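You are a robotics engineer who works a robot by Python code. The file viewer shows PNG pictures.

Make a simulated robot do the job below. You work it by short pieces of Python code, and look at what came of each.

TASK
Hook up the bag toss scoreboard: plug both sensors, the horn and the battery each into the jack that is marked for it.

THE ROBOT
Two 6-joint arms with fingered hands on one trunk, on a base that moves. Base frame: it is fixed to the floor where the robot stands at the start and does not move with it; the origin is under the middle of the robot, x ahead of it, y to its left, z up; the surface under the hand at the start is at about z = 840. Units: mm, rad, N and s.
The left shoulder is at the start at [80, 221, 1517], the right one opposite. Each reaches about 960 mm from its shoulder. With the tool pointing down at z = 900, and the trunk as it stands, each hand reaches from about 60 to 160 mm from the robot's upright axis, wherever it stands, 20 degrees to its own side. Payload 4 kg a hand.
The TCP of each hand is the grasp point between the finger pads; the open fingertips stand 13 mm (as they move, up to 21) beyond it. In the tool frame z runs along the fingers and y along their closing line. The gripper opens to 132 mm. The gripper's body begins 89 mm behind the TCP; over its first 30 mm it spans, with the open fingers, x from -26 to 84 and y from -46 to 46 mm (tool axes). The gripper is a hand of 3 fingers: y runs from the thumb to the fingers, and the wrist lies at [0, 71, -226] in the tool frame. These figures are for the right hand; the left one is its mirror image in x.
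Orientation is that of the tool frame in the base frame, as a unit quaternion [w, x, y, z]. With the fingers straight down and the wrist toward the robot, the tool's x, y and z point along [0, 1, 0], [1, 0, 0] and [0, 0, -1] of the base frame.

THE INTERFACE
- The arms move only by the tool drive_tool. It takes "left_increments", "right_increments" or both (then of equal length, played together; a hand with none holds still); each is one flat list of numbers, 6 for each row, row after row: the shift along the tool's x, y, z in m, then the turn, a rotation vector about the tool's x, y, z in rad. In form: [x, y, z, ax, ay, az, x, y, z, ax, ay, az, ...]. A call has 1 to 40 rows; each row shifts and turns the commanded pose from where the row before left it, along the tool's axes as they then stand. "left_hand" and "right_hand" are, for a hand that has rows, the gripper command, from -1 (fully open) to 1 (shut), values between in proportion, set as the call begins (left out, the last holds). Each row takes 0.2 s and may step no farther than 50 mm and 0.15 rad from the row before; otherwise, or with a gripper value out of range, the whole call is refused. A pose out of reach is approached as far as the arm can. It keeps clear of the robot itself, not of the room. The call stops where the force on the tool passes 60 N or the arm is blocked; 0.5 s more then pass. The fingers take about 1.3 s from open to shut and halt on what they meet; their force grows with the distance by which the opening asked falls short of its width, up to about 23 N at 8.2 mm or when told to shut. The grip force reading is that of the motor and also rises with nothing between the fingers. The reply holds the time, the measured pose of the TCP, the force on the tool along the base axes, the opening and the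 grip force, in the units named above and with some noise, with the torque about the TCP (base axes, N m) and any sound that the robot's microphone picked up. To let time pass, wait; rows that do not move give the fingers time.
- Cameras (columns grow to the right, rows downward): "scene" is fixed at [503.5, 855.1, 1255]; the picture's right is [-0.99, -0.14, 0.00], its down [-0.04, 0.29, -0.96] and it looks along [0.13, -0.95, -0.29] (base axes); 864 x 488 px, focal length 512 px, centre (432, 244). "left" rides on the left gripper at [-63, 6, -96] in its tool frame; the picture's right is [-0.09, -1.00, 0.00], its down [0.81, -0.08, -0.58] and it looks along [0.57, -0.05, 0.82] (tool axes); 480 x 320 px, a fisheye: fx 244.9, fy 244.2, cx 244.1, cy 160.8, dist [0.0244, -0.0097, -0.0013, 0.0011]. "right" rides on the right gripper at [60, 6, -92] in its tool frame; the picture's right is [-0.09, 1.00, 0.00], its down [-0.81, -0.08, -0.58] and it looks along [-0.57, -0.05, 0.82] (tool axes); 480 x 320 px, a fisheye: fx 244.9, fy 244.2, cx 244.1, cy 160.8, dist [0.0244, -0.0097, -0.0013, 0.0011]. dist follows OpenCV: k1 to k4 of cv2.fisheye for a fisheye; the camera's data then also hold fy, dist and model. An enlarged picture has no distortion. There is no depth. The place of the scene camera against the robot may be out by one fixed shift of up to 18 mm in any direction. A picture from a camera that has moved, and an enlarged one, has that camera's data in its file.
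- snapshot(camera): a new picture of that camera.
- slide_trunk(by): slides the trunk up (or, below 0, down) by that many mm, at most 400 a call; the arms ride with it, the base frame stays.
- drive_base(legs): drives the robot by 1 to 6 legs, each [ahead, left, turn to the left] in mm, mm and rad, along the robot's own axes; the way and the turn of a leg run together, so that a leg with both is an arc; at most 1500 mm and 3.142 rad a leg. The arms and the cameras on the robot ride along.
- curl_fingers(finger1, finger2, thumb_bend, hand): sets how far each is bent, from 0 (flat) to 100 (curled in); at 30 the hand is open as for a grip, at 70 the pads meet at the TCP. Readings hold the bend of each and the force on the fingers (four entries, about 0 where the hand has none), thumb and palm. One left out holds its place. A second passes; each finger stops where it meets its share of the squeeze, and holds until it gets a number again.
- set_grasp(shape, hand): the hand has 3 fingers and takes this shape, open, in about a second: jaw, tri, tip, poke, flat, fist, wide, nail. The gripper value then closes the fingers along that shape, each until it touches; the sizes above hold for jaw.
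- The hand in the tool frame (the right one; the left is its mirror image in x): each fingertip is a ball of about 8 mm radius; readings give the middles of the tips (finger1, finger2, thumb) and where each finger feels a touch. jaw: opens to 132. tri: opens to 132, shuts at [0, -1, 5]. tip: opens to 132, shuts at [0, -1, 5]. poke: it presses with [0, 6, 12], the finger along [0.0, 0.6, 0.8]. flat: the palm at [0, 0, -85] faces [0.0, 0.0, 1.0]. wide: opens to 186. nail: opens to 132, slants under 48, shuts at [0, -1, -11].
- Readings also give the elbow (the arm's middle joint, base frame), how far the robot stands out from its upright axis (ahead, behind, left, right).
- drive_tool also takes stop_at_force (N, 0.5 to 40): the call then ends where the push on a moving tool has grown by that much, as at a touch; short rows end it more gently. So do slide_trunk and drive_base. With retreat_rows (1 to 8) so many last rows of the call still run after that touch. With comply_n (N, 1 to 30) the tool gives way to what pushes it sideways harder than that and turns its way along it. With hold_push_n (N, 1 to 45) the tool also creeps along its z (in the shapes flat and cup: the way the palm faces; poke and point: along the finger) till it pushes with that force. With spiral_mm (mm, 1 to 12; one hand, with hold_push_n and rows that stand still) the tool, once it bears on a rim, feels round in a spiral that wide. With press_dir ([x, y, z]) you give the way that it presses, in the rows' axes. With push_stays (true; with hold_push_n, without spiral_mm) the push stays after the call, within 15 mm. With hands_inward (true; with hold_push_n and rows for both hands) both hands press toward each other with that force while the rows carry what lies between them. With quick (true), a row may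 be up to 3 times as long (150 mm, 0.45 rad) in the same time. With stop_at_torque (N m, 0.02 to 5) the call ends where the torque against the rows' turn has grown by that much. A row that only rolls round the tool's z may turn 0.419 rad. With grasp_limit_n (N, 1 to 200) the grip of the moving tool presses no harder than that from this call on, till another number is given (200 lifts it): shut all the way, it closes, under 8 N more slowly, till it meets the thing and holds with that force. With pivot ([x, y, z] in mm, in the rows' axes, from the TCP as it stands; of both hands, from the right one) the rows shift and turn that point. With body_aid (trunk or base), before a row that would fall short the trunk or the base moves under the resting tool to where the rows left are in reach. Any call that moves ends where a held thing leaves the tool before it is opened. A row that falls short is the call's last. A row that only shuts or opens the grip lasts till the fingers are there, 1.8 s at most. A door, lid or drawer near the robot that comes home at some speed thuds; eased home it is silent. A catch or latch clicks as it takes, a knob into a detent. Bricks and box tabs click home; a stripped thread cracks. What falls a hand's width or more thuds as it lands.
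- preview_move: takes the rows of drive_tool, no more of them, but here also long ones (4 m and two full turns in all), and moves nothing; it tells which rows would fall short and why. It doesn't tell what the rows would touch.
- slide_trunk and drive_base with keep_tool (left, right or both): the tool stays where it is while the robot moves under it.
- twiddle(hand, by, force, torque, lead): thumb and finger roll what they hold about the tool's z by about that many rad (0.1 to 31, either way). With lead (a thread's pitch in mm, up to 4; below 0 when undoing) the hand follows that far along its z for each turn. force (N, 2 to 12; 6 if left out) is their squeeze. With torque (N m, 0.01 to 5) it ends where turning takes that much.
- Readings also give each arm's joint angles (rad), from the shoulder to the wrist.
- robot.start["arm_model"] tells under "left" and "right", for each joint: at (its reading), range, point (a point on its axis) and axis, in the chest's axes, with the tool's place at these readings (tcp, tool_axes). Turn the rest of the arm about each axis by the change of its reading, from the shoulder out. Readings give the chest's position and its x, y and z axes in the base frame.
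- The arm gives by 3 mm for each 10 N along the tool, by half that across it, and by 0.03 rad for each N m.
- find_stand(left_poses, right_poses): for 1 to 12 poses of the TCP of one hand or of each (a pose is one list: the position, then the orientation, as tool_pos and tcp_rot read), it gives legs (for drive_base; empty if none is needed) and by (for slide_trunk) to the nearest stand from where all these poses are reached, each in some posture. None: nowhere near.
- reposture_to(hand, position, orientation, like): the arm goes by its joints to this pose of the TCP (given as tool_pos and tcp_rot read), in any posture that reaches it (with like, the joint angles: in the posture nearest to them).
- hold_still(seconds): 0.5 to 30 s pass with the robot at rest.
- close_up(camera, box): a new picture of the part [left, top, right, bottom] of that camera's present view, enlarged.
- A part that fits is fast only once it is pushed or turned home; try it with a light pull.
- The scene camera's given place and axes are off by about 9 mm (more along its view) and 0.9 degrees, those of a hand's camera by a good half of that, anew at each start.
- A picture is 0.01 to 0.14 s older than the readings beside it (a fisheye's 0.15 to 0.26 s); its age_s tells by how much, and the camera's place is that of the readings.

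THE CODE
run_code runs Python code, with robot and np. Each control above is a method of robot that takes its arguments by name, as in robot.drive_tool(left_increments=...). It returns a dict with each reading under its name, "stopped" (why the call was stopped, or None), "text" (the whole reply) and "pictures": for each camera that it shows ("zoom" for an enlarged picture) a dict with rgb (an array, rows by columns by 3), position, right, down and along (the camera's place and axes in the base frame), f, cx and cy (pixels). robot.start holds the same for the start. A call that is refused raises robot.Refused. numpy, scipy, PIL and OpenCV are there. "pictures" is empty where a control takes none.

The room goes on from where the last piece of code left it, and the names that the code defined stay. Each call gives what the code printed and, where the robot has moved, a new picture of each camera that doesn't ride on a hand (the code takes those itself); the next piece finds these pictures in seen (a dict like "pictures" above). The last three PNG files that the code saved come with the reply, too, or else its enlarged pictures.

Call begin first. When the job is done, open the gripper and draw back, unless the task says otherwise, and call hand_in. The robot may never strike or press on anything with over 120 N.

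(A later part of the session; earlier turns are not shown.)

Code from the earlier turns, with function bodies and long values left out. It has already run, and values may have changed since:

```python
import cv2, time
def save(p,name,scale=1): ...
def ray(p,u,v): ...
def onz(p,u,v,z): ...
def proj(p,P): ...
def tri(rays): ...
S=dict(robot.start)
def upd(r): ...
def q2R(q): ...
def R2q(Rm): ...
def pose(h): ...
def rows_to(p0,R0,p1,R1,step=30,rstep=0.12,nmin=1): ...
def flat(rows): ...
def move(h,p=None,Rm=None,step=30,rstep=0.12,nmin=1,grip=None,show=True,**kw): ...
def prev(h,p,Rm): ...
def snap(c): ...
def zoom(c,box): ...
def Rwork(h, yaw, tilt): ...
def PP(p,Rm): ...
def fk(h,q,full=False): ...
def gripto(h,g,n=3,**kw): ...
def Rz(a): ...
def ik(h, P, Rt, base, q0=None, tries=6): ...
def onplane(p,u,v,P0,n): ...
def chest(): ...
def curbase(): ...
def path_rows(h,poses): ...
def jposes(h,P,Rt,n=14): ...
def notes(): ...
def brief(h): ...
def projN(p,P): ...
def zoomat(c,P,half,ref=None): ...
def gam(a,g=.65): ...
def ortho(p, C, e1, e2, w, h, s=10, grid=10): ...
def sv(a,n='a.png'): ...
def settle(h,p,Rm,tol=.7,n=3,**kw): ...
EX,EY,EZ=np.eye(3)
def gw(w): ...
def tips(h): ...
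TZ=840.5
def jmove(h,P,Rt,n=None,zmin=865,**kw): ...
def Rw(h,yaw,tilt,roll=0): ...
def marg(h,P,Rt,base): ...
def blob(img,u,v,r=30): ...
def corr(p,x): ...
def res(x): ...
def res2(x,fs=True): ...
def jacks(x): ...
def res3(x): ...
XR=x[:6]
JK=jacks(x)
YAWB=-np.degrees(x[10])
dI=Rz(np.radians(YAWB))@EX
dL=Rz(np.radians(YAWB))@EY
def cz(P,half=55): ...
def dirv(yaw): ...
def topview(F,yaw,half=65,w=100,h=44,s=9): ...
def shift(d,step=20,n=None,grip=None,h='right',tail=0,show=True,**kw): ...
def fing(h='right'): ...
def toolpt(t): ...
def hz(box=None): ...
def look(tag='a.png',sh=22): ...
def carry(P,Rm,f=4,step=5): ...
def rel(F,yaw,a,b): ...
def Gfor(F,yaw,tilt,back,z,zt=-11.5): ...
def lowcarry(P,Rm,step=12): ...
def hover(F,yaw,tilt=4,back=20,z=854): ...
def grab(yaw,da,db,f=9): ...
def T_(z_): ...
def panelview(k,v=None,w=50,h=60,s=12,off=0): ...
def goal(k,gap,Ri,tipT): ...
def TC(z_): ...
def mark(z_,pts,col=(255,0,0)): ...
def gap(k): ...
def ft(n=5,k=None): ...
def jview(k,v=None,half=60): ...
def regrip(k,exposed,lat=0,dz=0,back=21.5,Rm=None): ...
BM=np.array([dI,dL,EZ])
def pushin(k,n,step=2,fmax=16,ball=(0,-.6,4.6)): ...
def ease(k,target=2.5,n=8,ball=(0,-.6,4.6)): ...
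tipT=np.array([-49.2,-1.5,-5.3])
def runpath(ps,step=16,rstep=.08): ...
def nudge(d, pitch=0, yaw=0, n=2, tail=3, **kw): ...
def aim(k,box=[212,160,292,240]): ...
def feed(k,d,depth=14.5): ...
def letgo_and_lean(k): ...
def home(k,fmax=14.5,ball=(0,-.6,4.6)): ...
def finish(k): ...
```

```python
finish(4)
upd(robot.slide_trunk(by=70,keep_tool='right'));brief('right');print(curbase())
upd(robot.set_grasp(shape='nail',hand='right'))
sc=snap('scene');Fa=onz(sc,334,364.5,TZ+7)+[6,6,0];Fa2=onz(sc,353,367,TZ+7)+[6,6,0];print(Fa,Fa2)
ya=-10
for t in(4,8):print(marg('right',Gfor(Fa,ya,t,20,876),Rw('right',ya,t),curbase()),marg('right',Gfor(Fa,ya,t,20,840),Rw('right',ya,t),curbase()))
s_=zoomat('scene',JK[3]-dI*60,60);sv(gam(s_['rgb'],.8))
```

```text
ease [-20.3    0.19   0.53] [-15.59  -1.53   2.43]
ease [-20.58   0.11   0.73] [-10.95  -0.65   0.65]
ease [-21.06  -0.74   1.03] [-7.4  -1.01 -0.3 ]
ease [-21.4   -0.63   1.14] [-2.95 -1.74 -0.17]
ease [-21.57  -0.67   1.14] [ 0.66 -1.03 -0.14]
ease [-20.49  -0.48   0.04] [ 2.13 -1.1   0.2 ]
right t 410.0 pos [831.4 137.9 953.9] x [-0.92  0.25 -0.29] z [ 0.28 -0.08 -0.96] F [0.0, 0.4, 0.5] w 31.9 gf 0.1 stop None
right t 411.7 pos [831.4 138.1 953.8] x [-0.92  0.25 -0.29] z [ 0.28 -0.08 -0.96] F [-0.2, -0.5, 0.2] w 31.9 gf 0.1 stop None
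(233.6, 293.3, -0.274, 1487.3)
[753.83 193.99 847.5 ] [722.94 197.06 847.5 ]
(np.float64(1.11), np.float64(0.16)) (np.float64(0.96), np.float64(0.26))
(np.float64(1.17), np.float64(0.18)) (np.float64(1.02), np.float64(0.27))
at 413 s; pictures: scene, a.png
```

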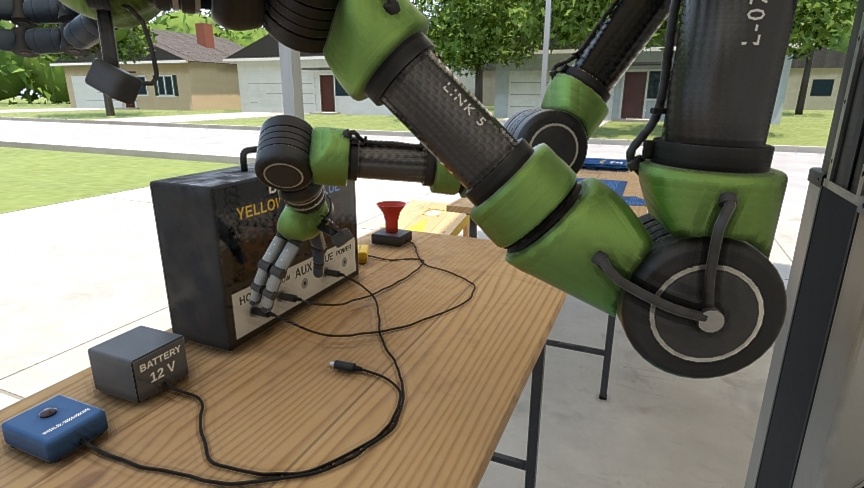

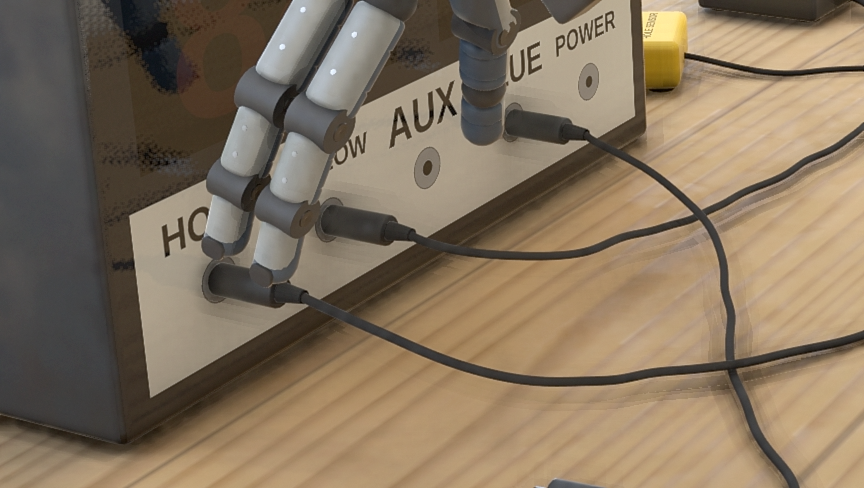

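```python
ya=-7;Fa=np.array([750,194,TZ+7])
move('right',Gfor(Fa,ya,12,20,920),Rw('right',ya,12),grip=gw(30),nmin=6)
move('right',Gfor(Fa,ya,5,20,876),Rw('right',ya,5),nmin=4)
upd(robot.hold_still(seconds=.6))
a,v=topview(Fa,ya,70,110,70,9);sv(a,'c.png');print(S['right_joint angles'])
s_=zoomat('scene',Fa-dirv(ya)*15,16);sv(gam(s_['rgb'],.8))
```

```text
right t 414.3 pos [732.3 195.9 919.1] x [-0.97  0.12 -0.21] z [ 0.2  -0.03 -0.98] F [-0.8, 0.8, 1.0] w 36.3 gf 11.7 stop None
right t 416.0 pos [731.5 199.2 876.7] x [-0.99  0.12 -0.09] z [ 0.09 -0.01 -1.  ] F [-0.6, 0.6, 0.4] w 29.8 gf 0.2 stop None
[-0.696, 0.361, 0.0, 1.183, -0.648, -1.824, -1.068]
at 417 s; pictures: scene, c.png, a.png
```

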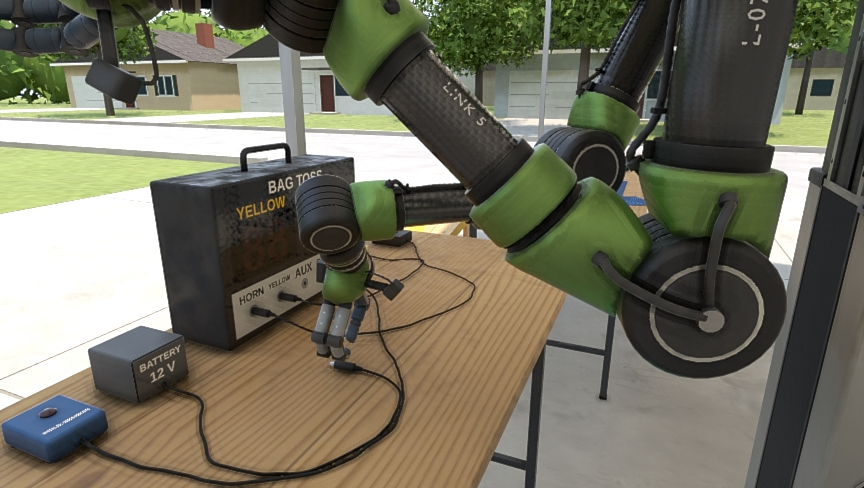

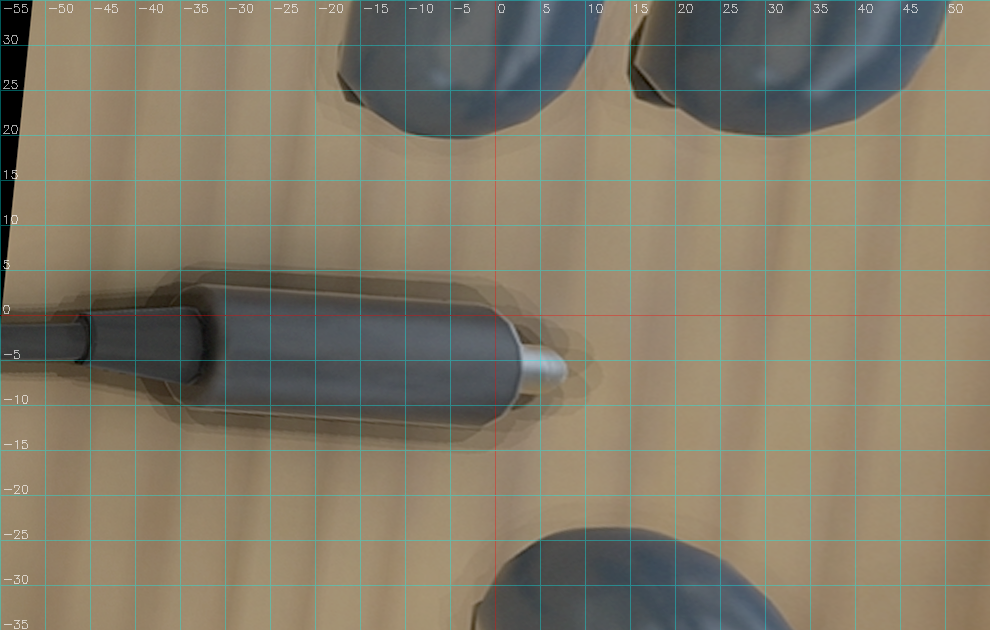

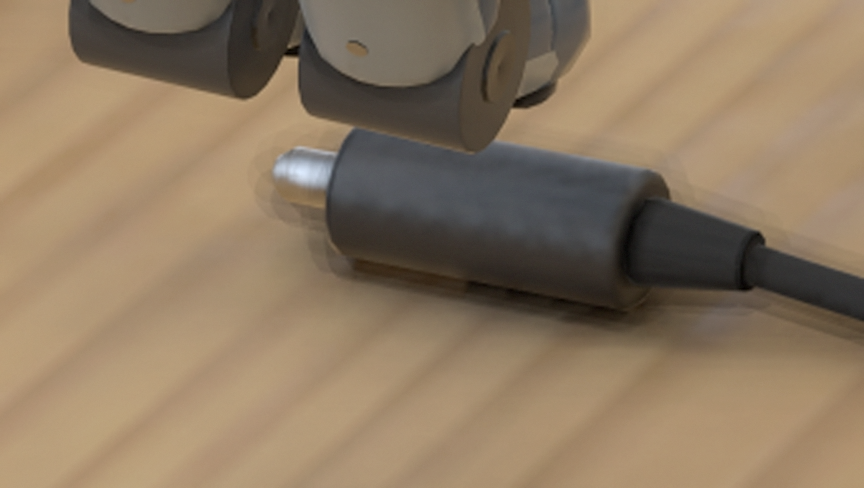

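```python
Fa=rel(Fa,ya,-1.3,-5.6);ya=-11
tipA=np.array([-30.6,-1.2,-6.0])   # pin tip in the tool frame
Rr=Rw('right',YAWB,6.5,60);Ru=Rw('right',YAWB,7)
move('right',pose('right')[0]+[0,0,20],Ru,grip=gw(14),nmin=3,show=False)
wp=[([712,120,897],Ru),([712,0,897],Ru),([735,-115,897],Ru),(goal(0,35,Ru,tipA)+EZ*10,Ru),(goal(0,25,Rr,tipA)+EZ*8,Rr)]
t=robot.preview_move(right_increments=flat(path_rows('right',wp+[(goal(0,-10,Rr,tipA),Rr)])))['text'];print(t)
if 'every row' in t:
    r=runpath(wp[:4]);r=runpath(wp[4:],rstep=.12);print(S['right_joint angles'])
    r=move('right',goal(0,12,Rr,tipA),Rr,step=2,stop_at_force=3)
    s_=zoomat('scene',JK[0]-dI*30+EZ*45,50);sv(gam(s_['rgb'],.8))
    save(snap('right'),'r.png',2)
```

```text
right hand would fall short: row 19 (row 19: the arm is stretched; short by 25.0 mm and 0.0 rad; the last pose is in reach with the trunk moved by -50.0 mm; with body_aid the robot looks for a place from which the rows are in reach)
right fingertips at the last pose, as now bent (base frame): [[810.0, -140.0, 908.0], [833.0, -148.0, 909.0], [817.0, -159.0, 884.0]]
at 418 s; pictures: scene
```

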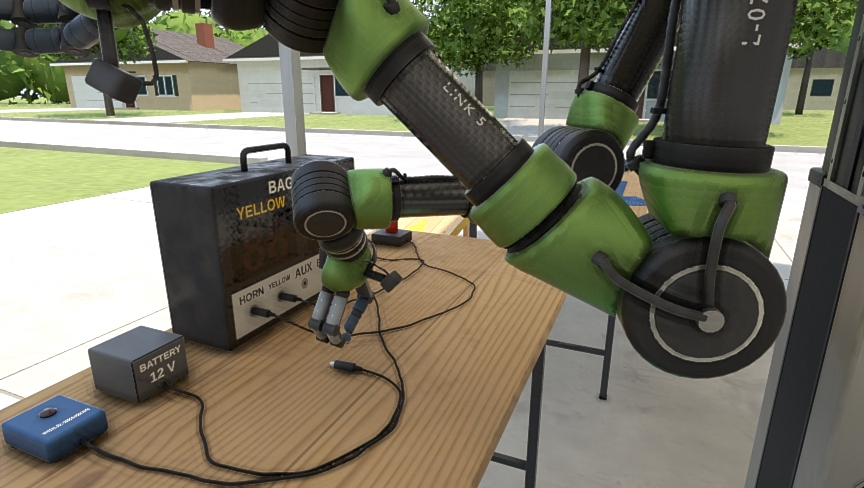

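```python
b0=curbase()
for dy,dz in((0,-35),(0,-50),(0,-65),(-40,-35),(-40,-50),(-80,-30)):
    b=(b0[0]+dy*.27,b0[1]+dy,b0[2],b0[3]+dz)
    print(dy,dz,[(None if m is None else (float(m[0]),float(m[1]))) for m in[marg('right',p,Rm,b) for p,Rm in[(Gfor(Fa,ya,5,20,866),Rw('right',ya,5)),([720,170,865],Ru),([712,110,880],Ru),([712,50,890],Ru),([712,0,897],Ru),(goal(0,25,Rr,tipA),Rr),(goal(0,-12,Rr,tipA),Rr)]]])
```

```text
0 -35 [(1.24, 0.08), (1.32, 0.06), (1.47, 0.07), (1.55, 0.12), (1.58, 0.18), (0.72, 0.6), None]
0 -50 [(1.29, 0.05), (1.37, 0.03), (1.51, 0.04), (1.59, 0.09), (1.62, 0.15), (0.8, 0.54), (0.36, 0.74)]
0 -65 [(1.33, 0.01), None, (1.55, 0.01), (1.62, 0.06), (1.66, 0.11), (0.88, 0.49), (0.54, 0.64)]
-40 -35 [(1.11, 0.09), (1.2, 0.05), (1.38, 0.05), (1.48, 0.09), (1.53, 0.13), (0.83, 0.58), (0.44, 0.75)]
-40 -50 [(1.16, 0.05), (1.25, 0.02), (1.43, 0.01), (1.52, 0.05), (1.57, 0.1), (0.9, 0.53), (0.59, 0.66)]
-80 -30 [(0.92, 0.12), (1.04, 0.08), (1.26, 0.05), (1.38, 0.07), (1.45, 0.1), (0.88, 0.59), (0.55, 0.73)]
at 418 s; pictures: none, as the robot has not moved
```

```python
upd(robot.drive_base(legs=[[0,-50,0]]));brief('right')
upd(robot.slide_trunk(by=-35,keep_tool='right'));brief('right');print(curbase())
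Ru1=Rw('right',YAWB,7,12);Ru2=Rw('right',YAWB,7,22)
wpA=[([712,120,890],Ru1),([712,0,897],Ru2),([735,-115,897],Ru2),(goal(0,35,Ru2,tipA)+EZ*10,Ru2)]
wpB=[(goal(0,22,Rr,tipA)+EZ*6,Rr)]
for p,Rm in [(Gfor(Fa,ya,5,20,866),Rw('right',ya,5))]+wpA+wpB+[(goal(0,-12,Rr,tipA),Rr)]:print(marg('right',p,Rm,curbase()))
t=robot.preview_move(right_increments=flat(path_rows('right',wpA+wpB+[(goal(0,-12,Rr,tipA),Rr)])))['text'];print(t)
if 'every row' in t:
    r=runpath(wpA);r=runpath(wpB,rstep=.1);print(S['right_joint angles'])
    r=move('right',goal(0,10,Rr,tipA),Rr,step=2,stop_at_force=3)
    s_=zoomat('scene',JK[0]-dI*30+EZ*45,50);sv(gam(s_['rgb'],.8))
    save(snap('right'),'r.png',2)
```

```text
right t 419.6 pos [717.8 150.2 894.6] x [-0.96  0.26 -0.12] z [ 0.11 -0.03 -0.99] F [-0.3, 0.2, 0.1] w 14.3 gf 0.1 stop None
right t 421.0 pos [719.  148.1 896.8] x [-0.96  0.26 -0.12] z [ 0.11 -0.03 -0.99] F [0.8, 0.0, -0.2] w 14.3 gf 0.0 stop None
(220.1, 247.7, -0.274, 1454.4)
(np.float64(1.07), np.float64(0.1))
(np.float64(1.51), np.float64(0.1))
(np.float64(1.64), np.float64(0.24))
(np.float64(1.48), np.float64(0.35))
(np.float64(1.26), np.float64(0.43))
(np.float64(0.83), np.float64(0.58))
(np.float64(0.42), np.float64(0.77))
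every row is in reach
right fingertips at the last pose, as now bent (base frame): [[813.0, -140.0, 904.0], [836.0, -148.0, 905.0], [820.0, -159.0, 878.0]]
right t 426.2 pos [ 779.6 -132.9  889.4] x [-0.95  0.3  -0.11] z [ 0.21  0.33 -0.92] F [0.1, 0.3, 0.1] w 14.3 gf 0.1 stop None
right t 428.9 pos [ 794.3 -134.2  894.6] x [-0.93  0.36 -0.06] z [ 0.34  0.8  -0.49] F [-0.3, -0.4, -0.2] w 14.3 gf 0.1 stop None
[0.272, 0.569, 0.0, 0.852, 0.363, -1.436, -1.812]
right t 430.8 pos [ 803.7 -138.2  889.5] x [-0.93  0.36 -0.06] z [ 0.34  0.8  -0.5 ] F [0.3, -0.8, 0.6] w 14.3 gf 0.1 stop None
at 431 s; pictures: scene, a.png, r.png
```

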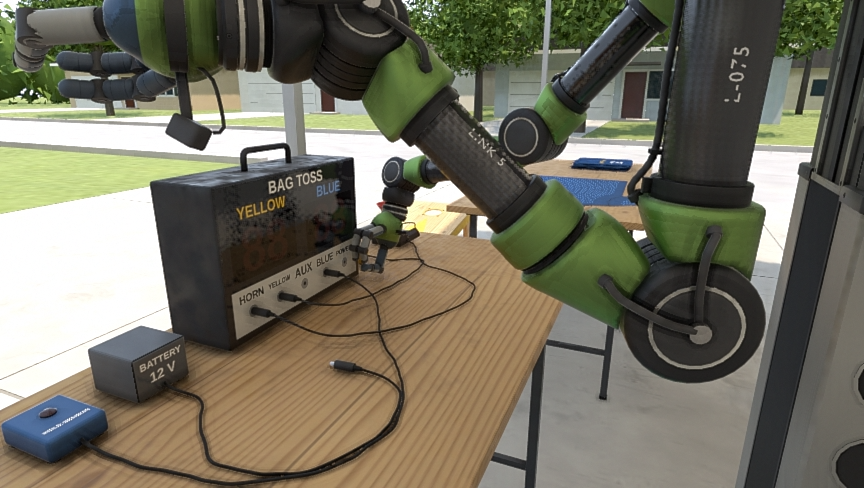

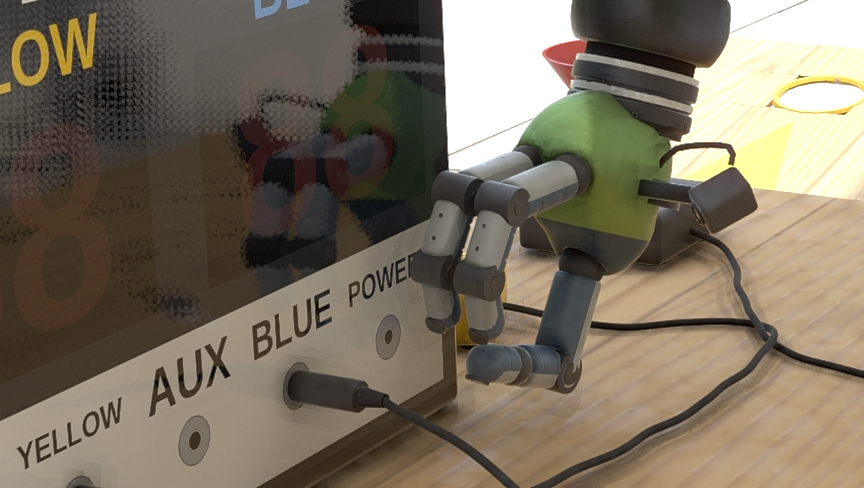

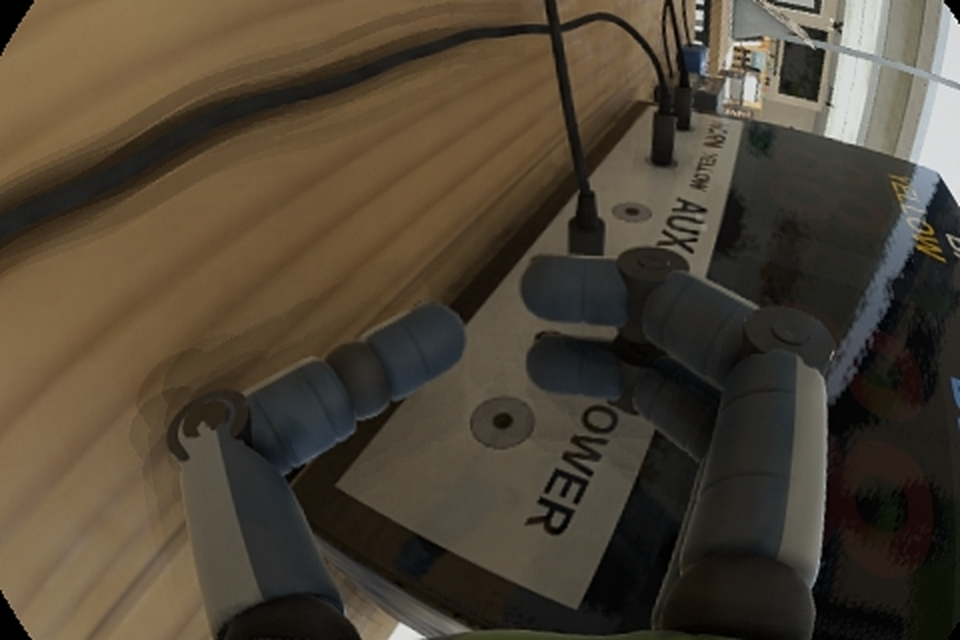

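```python
rr=snap('right');q=TC(rr)
kn=onplane(q,207/2,425/2,[10.5,0,0],EX);edge=onplane(q,166/2,435/2,[10.5,0,0],EX);print(kn,edge,np.linalg.norm(kn-edge))
for roll in(60,55,52):
    Rx=Rw('right',YAWB,6.5,roll);P=goal(0,0,Rx,tipA);print(roll,(P+Rx@kn)[2]-np.linalg.norm(kn-edge)-TZ, 'clamp corner lateral',BM@(P+Rx@np.array([-42,36,-98])-JK[0]))
print('board edge',BM@(onplane(corr(rr,XR),293/2,487/2,JK[0],dI)-JK[0]),BM@(onplane(corr(rr,XR),520/2,630/2,JK[0],dI)-JK[0]))
Rr=Rw('right',YAWB,6.5,55)
r=runpath([(goal(0,35,Rr,tipA)+EZ*12,Rr),([735,-115,905],Ru2)],rstep=.1)
r=runpath([([712,0,900],Ru2),([712,120,890],Ru1),(Gfor(Fa,ya,6,21,878),Rw('right',ya,6))])
hover(Fa,ya,tilt=5,back=21)
```

```text
[ 10.5  -56.45 -50.45] [ 10.5  -65.87 -53.44] 9.879004871948595
60 13.604350829663531 clamp corner lateral [  0.91 -61.68  78.57]
55 19.101429641788513 clamp corner lateral [  0.91 -54.6   83.64]
52 22.484963590907796 clamp corner lateral [  0.91 -50.15  86.39]
board edge [ -0.   -52.18 -46.01] [ -0.   -55.08  34.16]
right t 432.9 pos [ 735.3 -116.9  905.8] x [-0.94  0.31 -0.12] z [ 0.22  0.32 -0.92] F [0.0, 0.4, -0.8] w 14.3 gf 0.1 stop None
right t 438.4 pos [726.7 193.  878.2] x [-0.98  0.19 -0.1 ] z [ 0.1  -0.01 -0.99] F [-0.3, -0.1, -0.1] w 14.3 gf 0.1 stop None
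right t 440.7 pos [728.9 194.9 853.7] x [-0.98  0.18 -0.09] z [ 0.09 -0.02 -1.  ] F [0.0, 0.3, -0.1] w 25.5 gf 0.1 stop None
TCP rel -19.977864654213935 2.5344367599801925 yaw -10.677964125774265
at 441 s; pictures: scene, c.png
```

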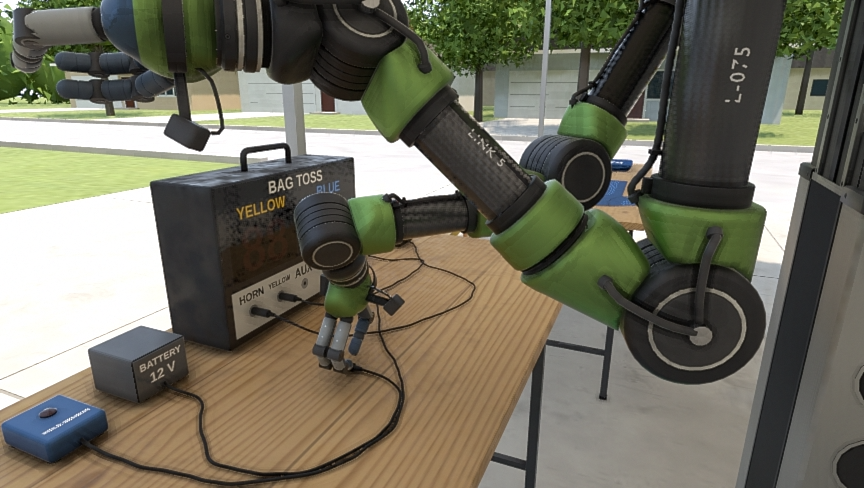

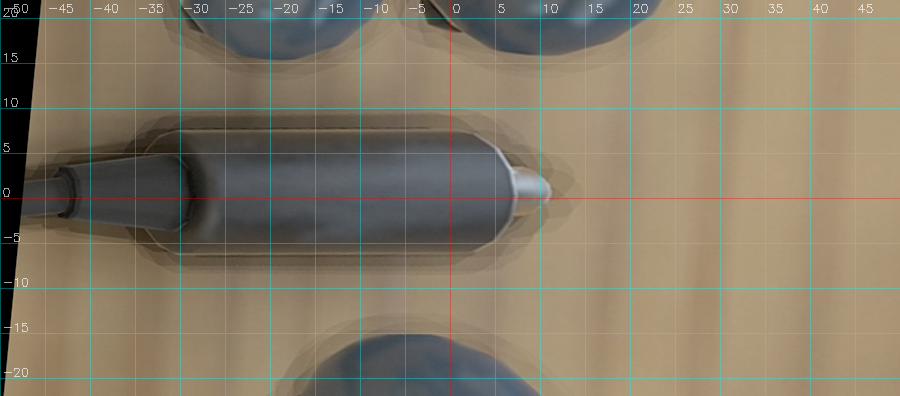

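```python
BOX=[185,115,305,235]
g0=grab(ya,-.5,-.85)
shift([0,0,14],step=4)
Rr=Rw('right',YAWB,6.0,58)
if S['right_gripper_width']>8:
    r=runpath([([718,160,872],Rw('right',YAWB,7,6)),([712,110,888],Ru1),([712,0,893],Ru2)],step=16)
    ga=hz();sa=zoom('scene',[60,240,500,488]);fing()
    sv(cv2.resize(np.hstack([mark(g0,[tipA]),mark(ga,[tipA])]),None,fx=1.8,fy=1.8,interpolation=cv2.INTER_CUBIC));sv(gam(sa['rgb'],.85),'b.png')
```

```text
right t 444.3 pos [727.7 193.5 839.6] x [-0.98  0.18 -0.09] z [ 0.09 -0.02 -1.  ] F [0.7, -0.5, 1.1] w 26.0 gf 0.0 stop stopped in row 11 (right hand): the force on the tool changed by as much as was asked; the commanded pose now lies on the row's line, as far along as the tool got
   >> stopped in row 11 (right hand): the force on the tool changed by as much as was asked; the commanded pose now lies on the row's line, as far along as the tool got
right t 446.5 pos [729.6 194.  837.8] x [-0.98  0.18 -0.09] z [ 0.09 -0.02 -1.  ] F [-0.3, -0.1, 2.7] w 10.5 gf 9.5 stop None
  tips [[12.1, 12.1, -11.9], [-12.1, 12.4, -10.2], [0.2, -13.3, -13.9]] ff [4.1, 3.2, 0.0, 0.0, 8.1, 0.0] touch [[8.7, 6.5, -9.2], [-11.4, 6.0, -9.6], [-0.4, -6.6, -11.0]] meanF [-0.2, -0.17, 2.22] T [-0.03, -0.02, -0.03]
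right t 447.9 pos [728.5 194.6 850.9] x [-0.98  0.18 -0.09] z [ 0.09 -0.02 -1.  ] F [-0.6, -0.7, -0.8] w 9.6 gf 6.6 stop None
right t 451.9 pos [712.3  -0.2 893. ] x [-0.94  0.31 -0.12] z [ 0.21  0.32 -0.92] F [0.4, -0.2, -0.1] w 9.5 gf 6.6 stop None
  tips [[12.7, 12.2, -11.5], [-12.1, 12.4, -10.2], [0.0, -13.5, -12.2]] ff [2.9, 1.9, 0.0, 0.1, 4.7, 0.1] touch [[9.3, 7.1, -10.0], [-11.2, 5.4, -9.1], [-0.2, -6.9, -9.7]] meanF None T [0.01, -0.03, 0.01]
at 452 s; pictures: scene, a.png, b.png
```

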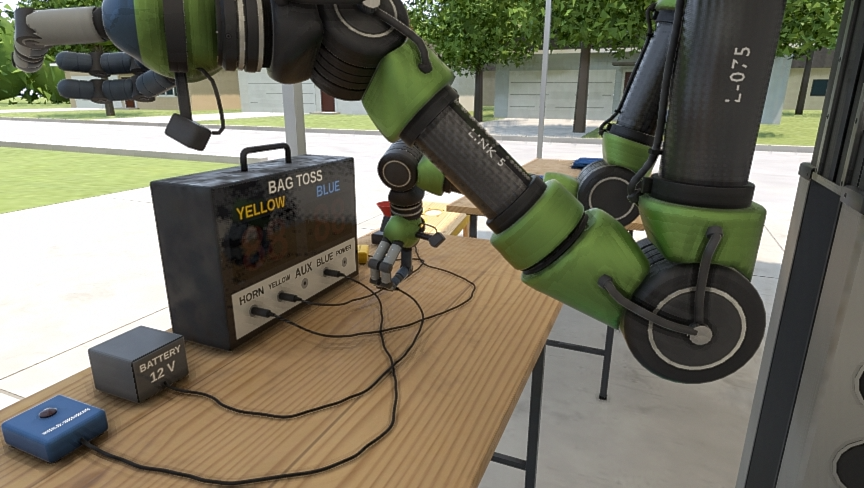

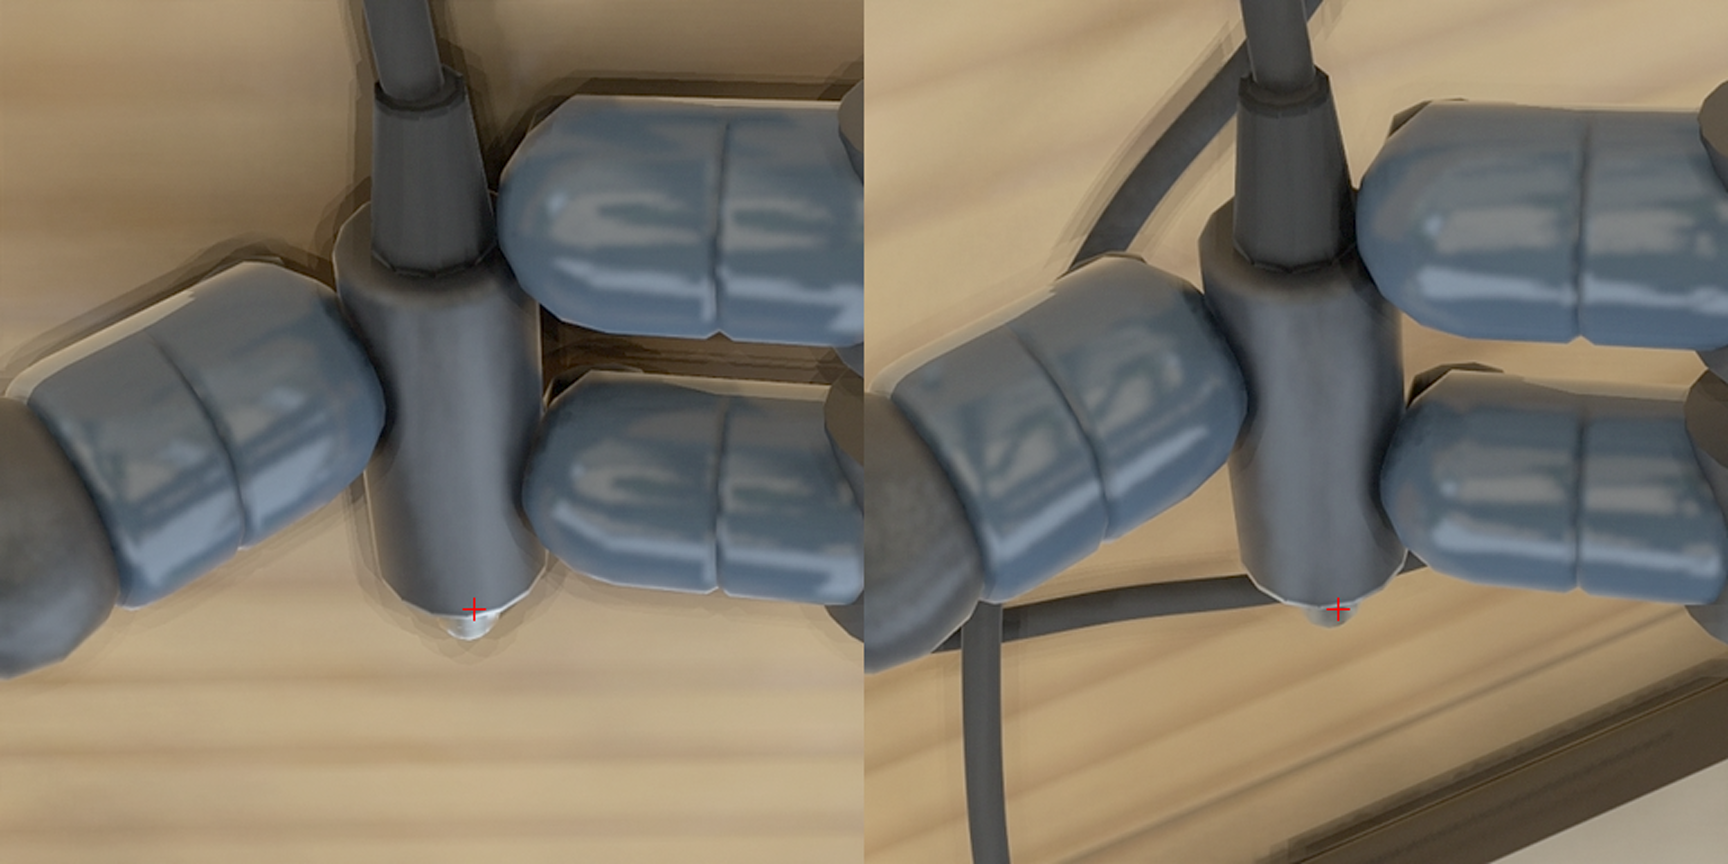

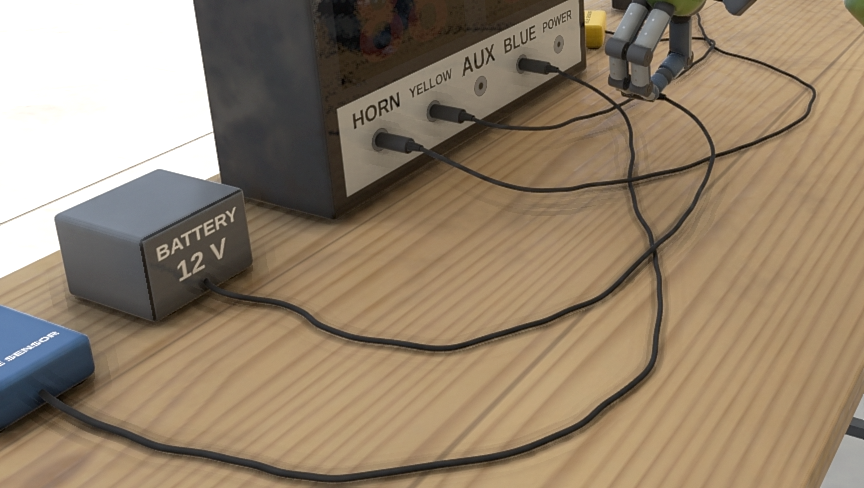

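```python
tipA=np.array([-32.,-1.9,-4.7])
Rr=Rw('right',YAWB,7.0,58);Rmid=Rw('right',YAWB,7,30)
r=runpath([([735,-105,895],Ru2),(goal(0,45,Rmid,tipA)+EZ*8,Rmid),(goal(0,14,Rr,tipA)+EZ*2,Rr)],step=16,rstep=.1)
if not r['stopped']:
    upd(robot.hold_still(seconds=.5));move('right',goal(0,6,Rr,tipA),Rr,nmin=2,show=False);upd(robot.hold_still(seconds=.5))
brief('right');fing();g1=hz();print(BM@(toolpt(tipA)-JK[0]))
sv(cv2.resize(mark(g1,[tipA,tipA+Rr.T@dI*6]),None,fx=2,fy=2,interpolation=cv2.INTER_CUBIC))
s_=zoomat('scene',JK[0]-dI*22,20);sv(cv2.resize(gam(s_['rgb'],.8),None,fx=1.5,fy=1.5,interpolation=cv2.INTER_CUBIC),'b.png')
```

```text
right t 455.5 pos [ 798.3 -137.5  890.8] x [-0.93  0.36 -0.07] z [ 0.34  0.78 -0.52] F [-0.5, 0.7, -0.2] w 8.8 gf 6.4 stop None
right t 457.4 pos [ 807.6 -137.7  888.8] x [-0.93  0.36 -0.07] z [ 0.34  0.78 -0.52] F [0.4, 0.3, -0.3] w 8.7 gf 6.3 stop None
  tips [[12.0, 11.5, -10.8], [-12.1, 12.4, -10.2], [0.9, -11.8, -12.1]] ff [2.4, 2.2, 0.0, 0.0, 4.5, 0.0] touch [[8.6, 6.7, -10.3], [-10.4, 6.7, -8.6], [-0.7, -7.3, -9.4]] meanF [-0.09, 0.33, -0.73] T [-0.02, -0.01, 0.01]
[-5.85  0.8  -0.33]
at 457 s; pictures: scene, a.png, b.png
```

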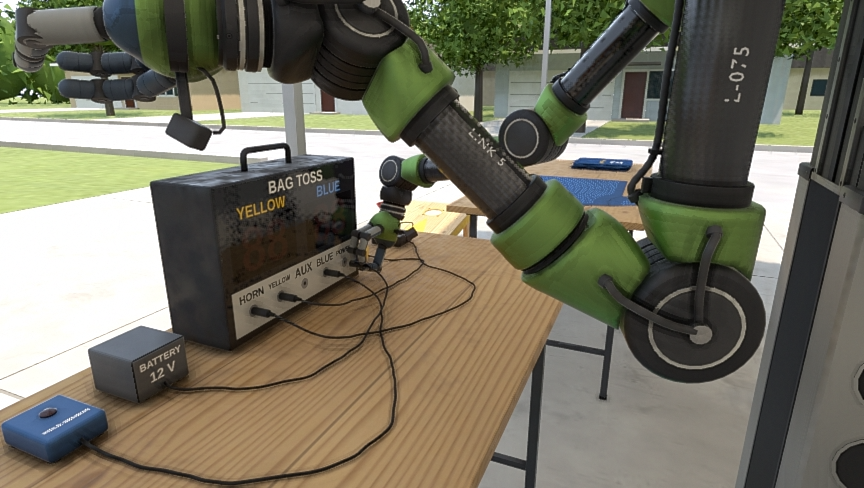

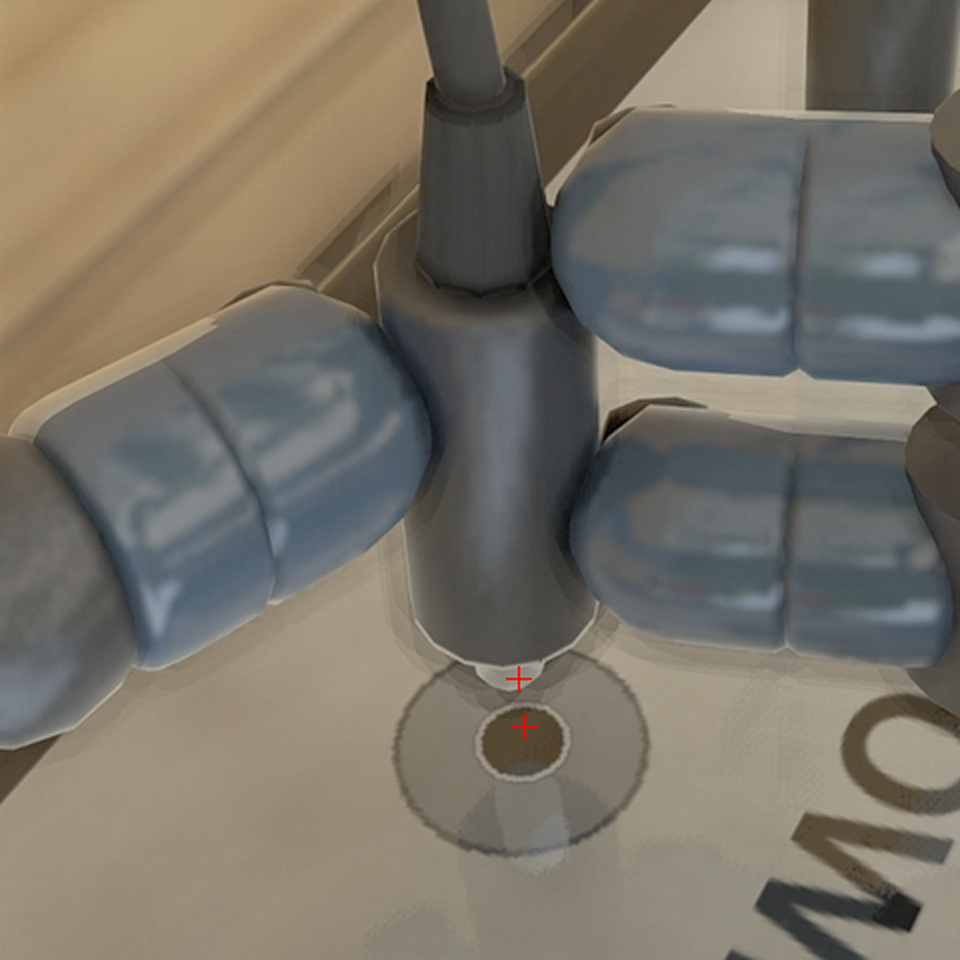

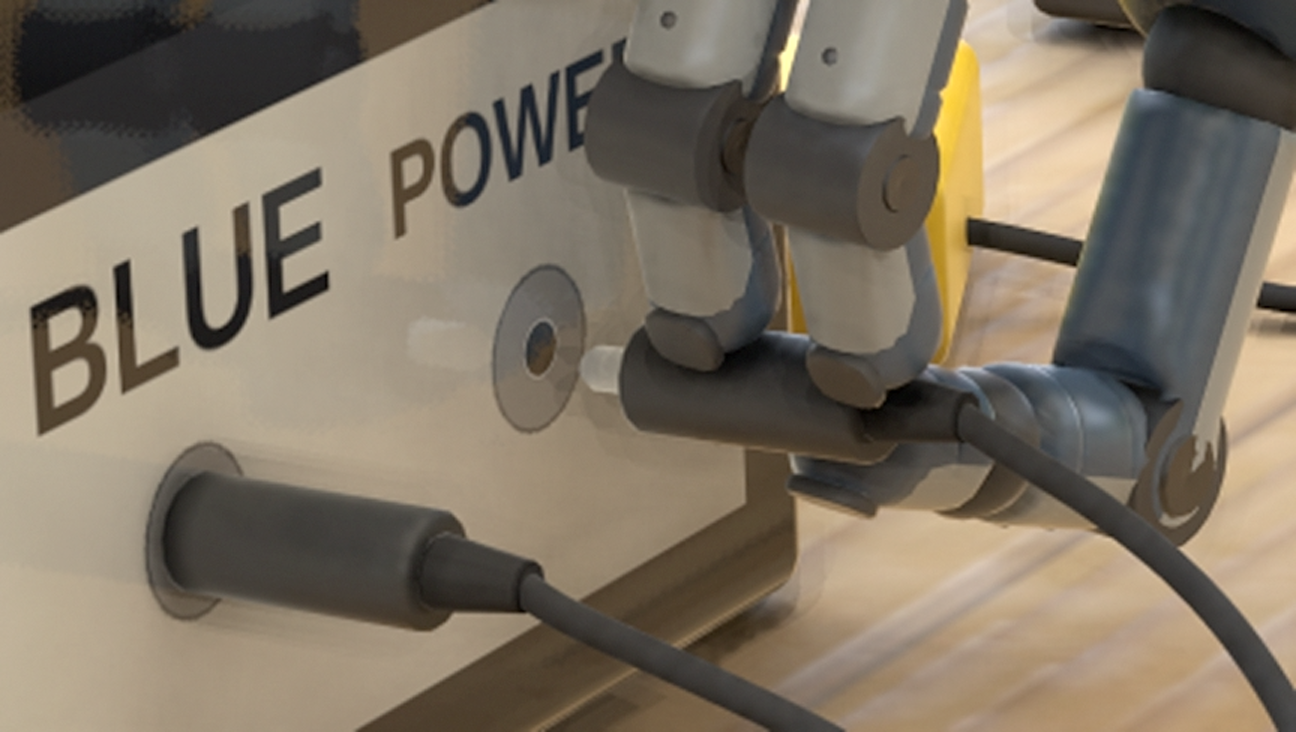

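```python
tipT=tipA
nudge([3,-1.15,.9],n=2,tail=1)
r=shift(dI*10,step=1,stop_at_force=2.5);print(BM@(toolpt(tipA)-JK[0]),BM@np.array(S['right_force']));fing()
def look2():
    g1=hz();s_=zoomat('scene',JK[0]-dI*22,20)
    sv(np.hstack([cv2.resize(gam(g1['rgb']),(660,660),interpolation=cv2.INTER_CUBIC),cv2.resize(gam(s_['rgb'],.8),(1168,660),interpolation=cv2.INTER_CUBIC)]))
look2()
```

```text
right t 458.0 pos [ 809.2 -139.1  889.5] x [-0.93  0.36 -0.07] z [ 0.34  0.78 -0.52] F [0.0, -0.1, 0.4] w 8.7 gf 6.6 stop None
right t 459.8 pos [ 814.4 -140.   890.5] x [-0.93  0.36 -0.06] z [ 0.34  0.78 -0.52] F [0.4, -0.4, -0.3] w 0.0 gf 4.3 stop stopped in row 7 (right hand): the held thing left the tool; the commanded pose is now the measured one
   >> stopped in row 7 (right hand): the held thing left the tool; the commanded pose is now the measured one
[1.34 0.44 1.32] [ 0.49 -0.28 -0.3 ]
  tips [[12.2, 6.5, -11.2], [-12.2, 6.4, -11.0], [-0.3, -6.5, -11.8]] ff [0.1, 0.0, 0.0, 0.1, 0.1, 0.0] touch None meanF None T [0.04, -0.01, 0.02]
at 460 s; pictures: scene, a.png
```

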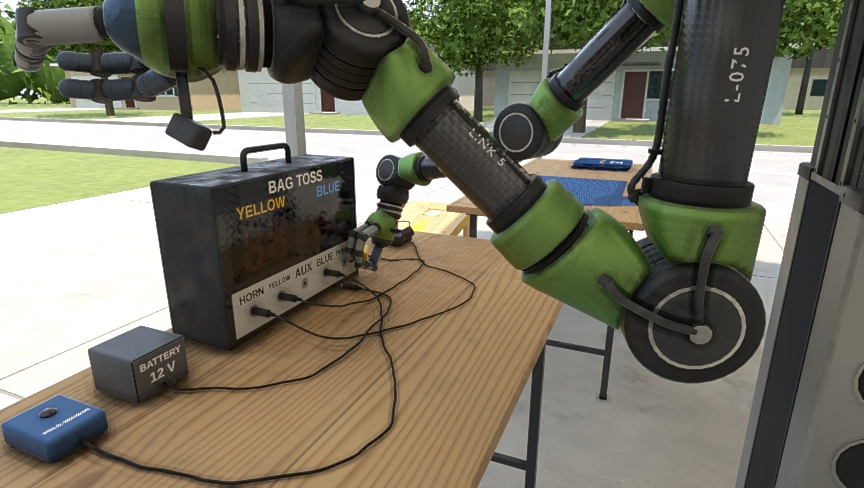

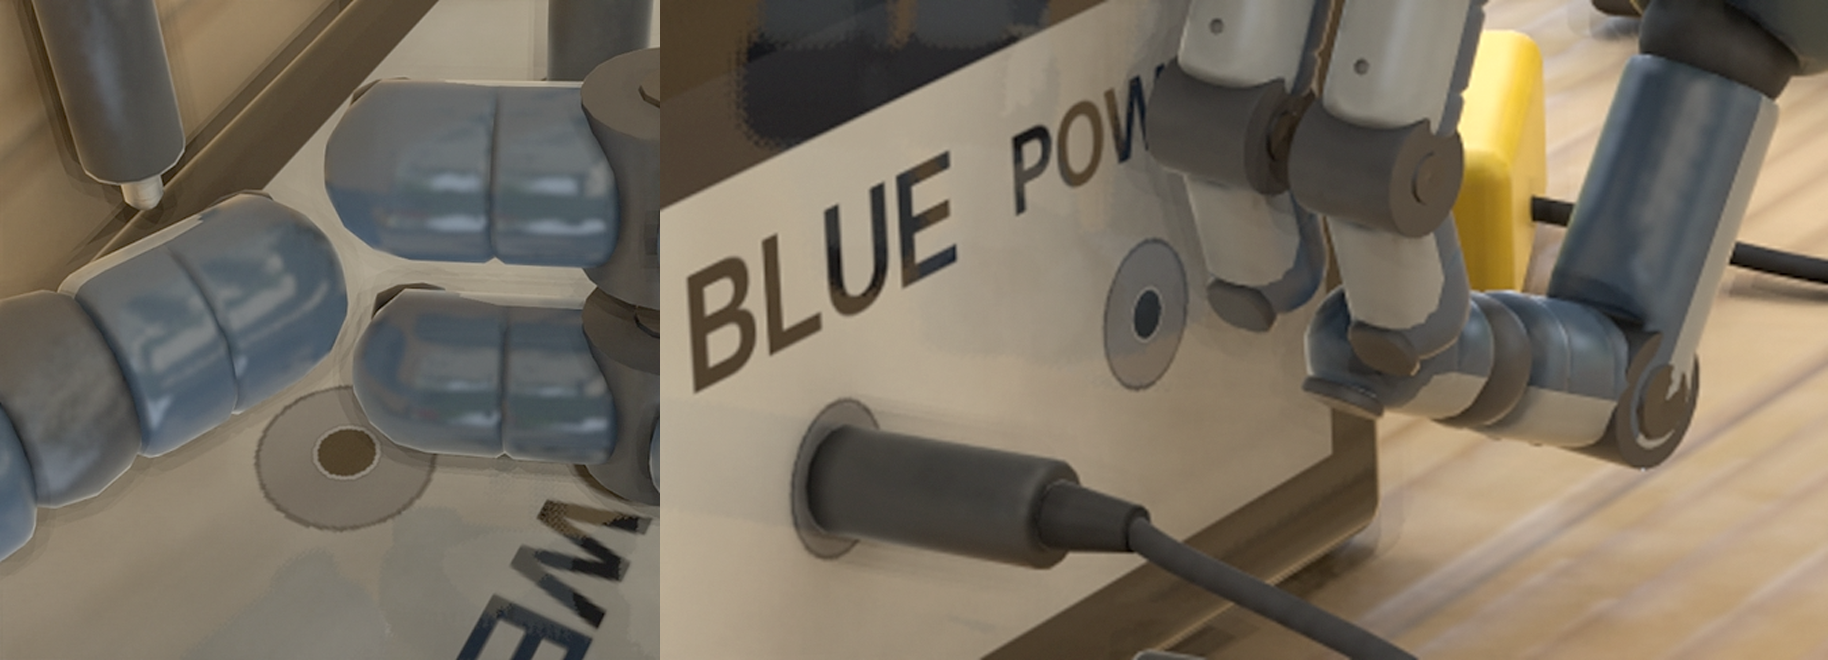

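```python
shift(-dI*25+EZ*15,step=8,show=False)
r=runpath([([765,-140,925],Rw('right',YAWB,10,0))],rstep=.1)
gripto('right',gw(40),5)
Fa=np.array([825,-125,TZ+7])
v=cz(Fa-dI*30,110);sv(ortho(v,Fa-dI*40,dI,dL,180,160,5,grid=10),'c.png')
s_=zoomat('scene',Fa-dI*50+EZ*10,45);sv(gam(s_['rgb'],.8));print(BM@(Fa-dI*40-JK[0]))
```

```text
right t 464.0 pos [ 767.1 -139.3  924.2] x [-0.95  0.26 -0.17] z [ 0.17 -0.04 -0.98] F [0.8, 0.3, 0.2] w 0.0 gf 9.0 stop None
[-63.58  25.92 -44.58]
at 466 s; pictures: scene, c.png, a.png
```

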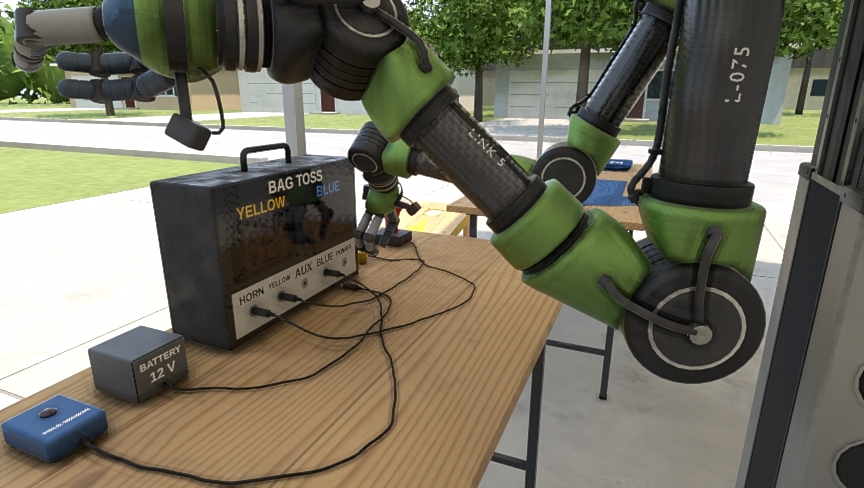

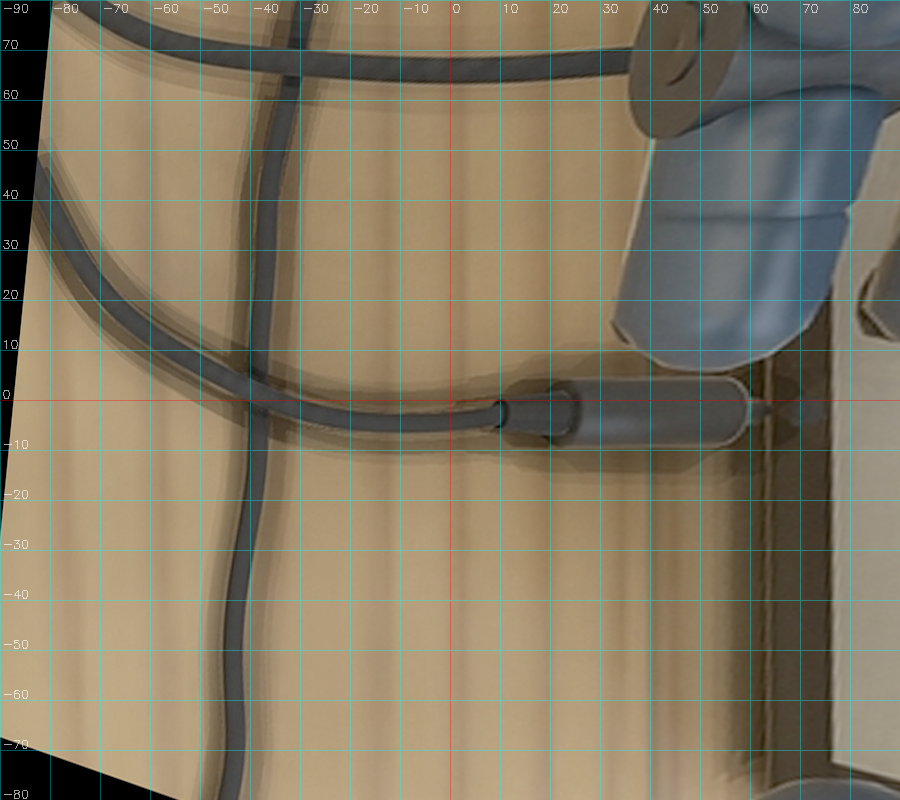

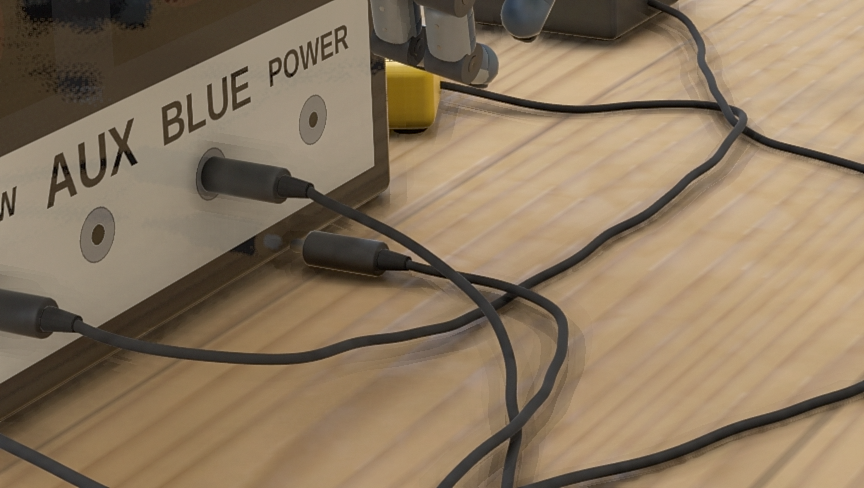

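```python
move('right',[735,-175,935],Rw('right',YAWB,12),show=False)
upd(robot.set_grasp(shape='poke',hand='right'));upd(robot.hold_still(seconds=1));brief('right');fing();print(S['right_bend'])
save(snap('right'),'r.png',2)
s_=zoomat('scene',toolpt([0,0,-50]),45);sv(gam(s_['rgb'],.8))
```

```text
right t 469.6 pos [ 733.5 -174.1  937.2] x [-0.94  0.26 -0.21] z [ 0.2  -0.05 -0.98] F [-0.6, 0.2, -0.6] w 0.0 gf 0.0 stop None
  tips [[12.5, 12.9, -22.0], [-12.2, 12.1, -22.3], [0.0, 26.6, -14.5]] ff [0.0, 0.0, 0.0, 0.1, 0.1, 0.1] touch None meanF [0.13, 0.0, -0.17] T [0.02, 0.0, 0.0]
[75.0, 75.0, 77.0]
at 470 s; pictures: scene, r.png, a.png
```

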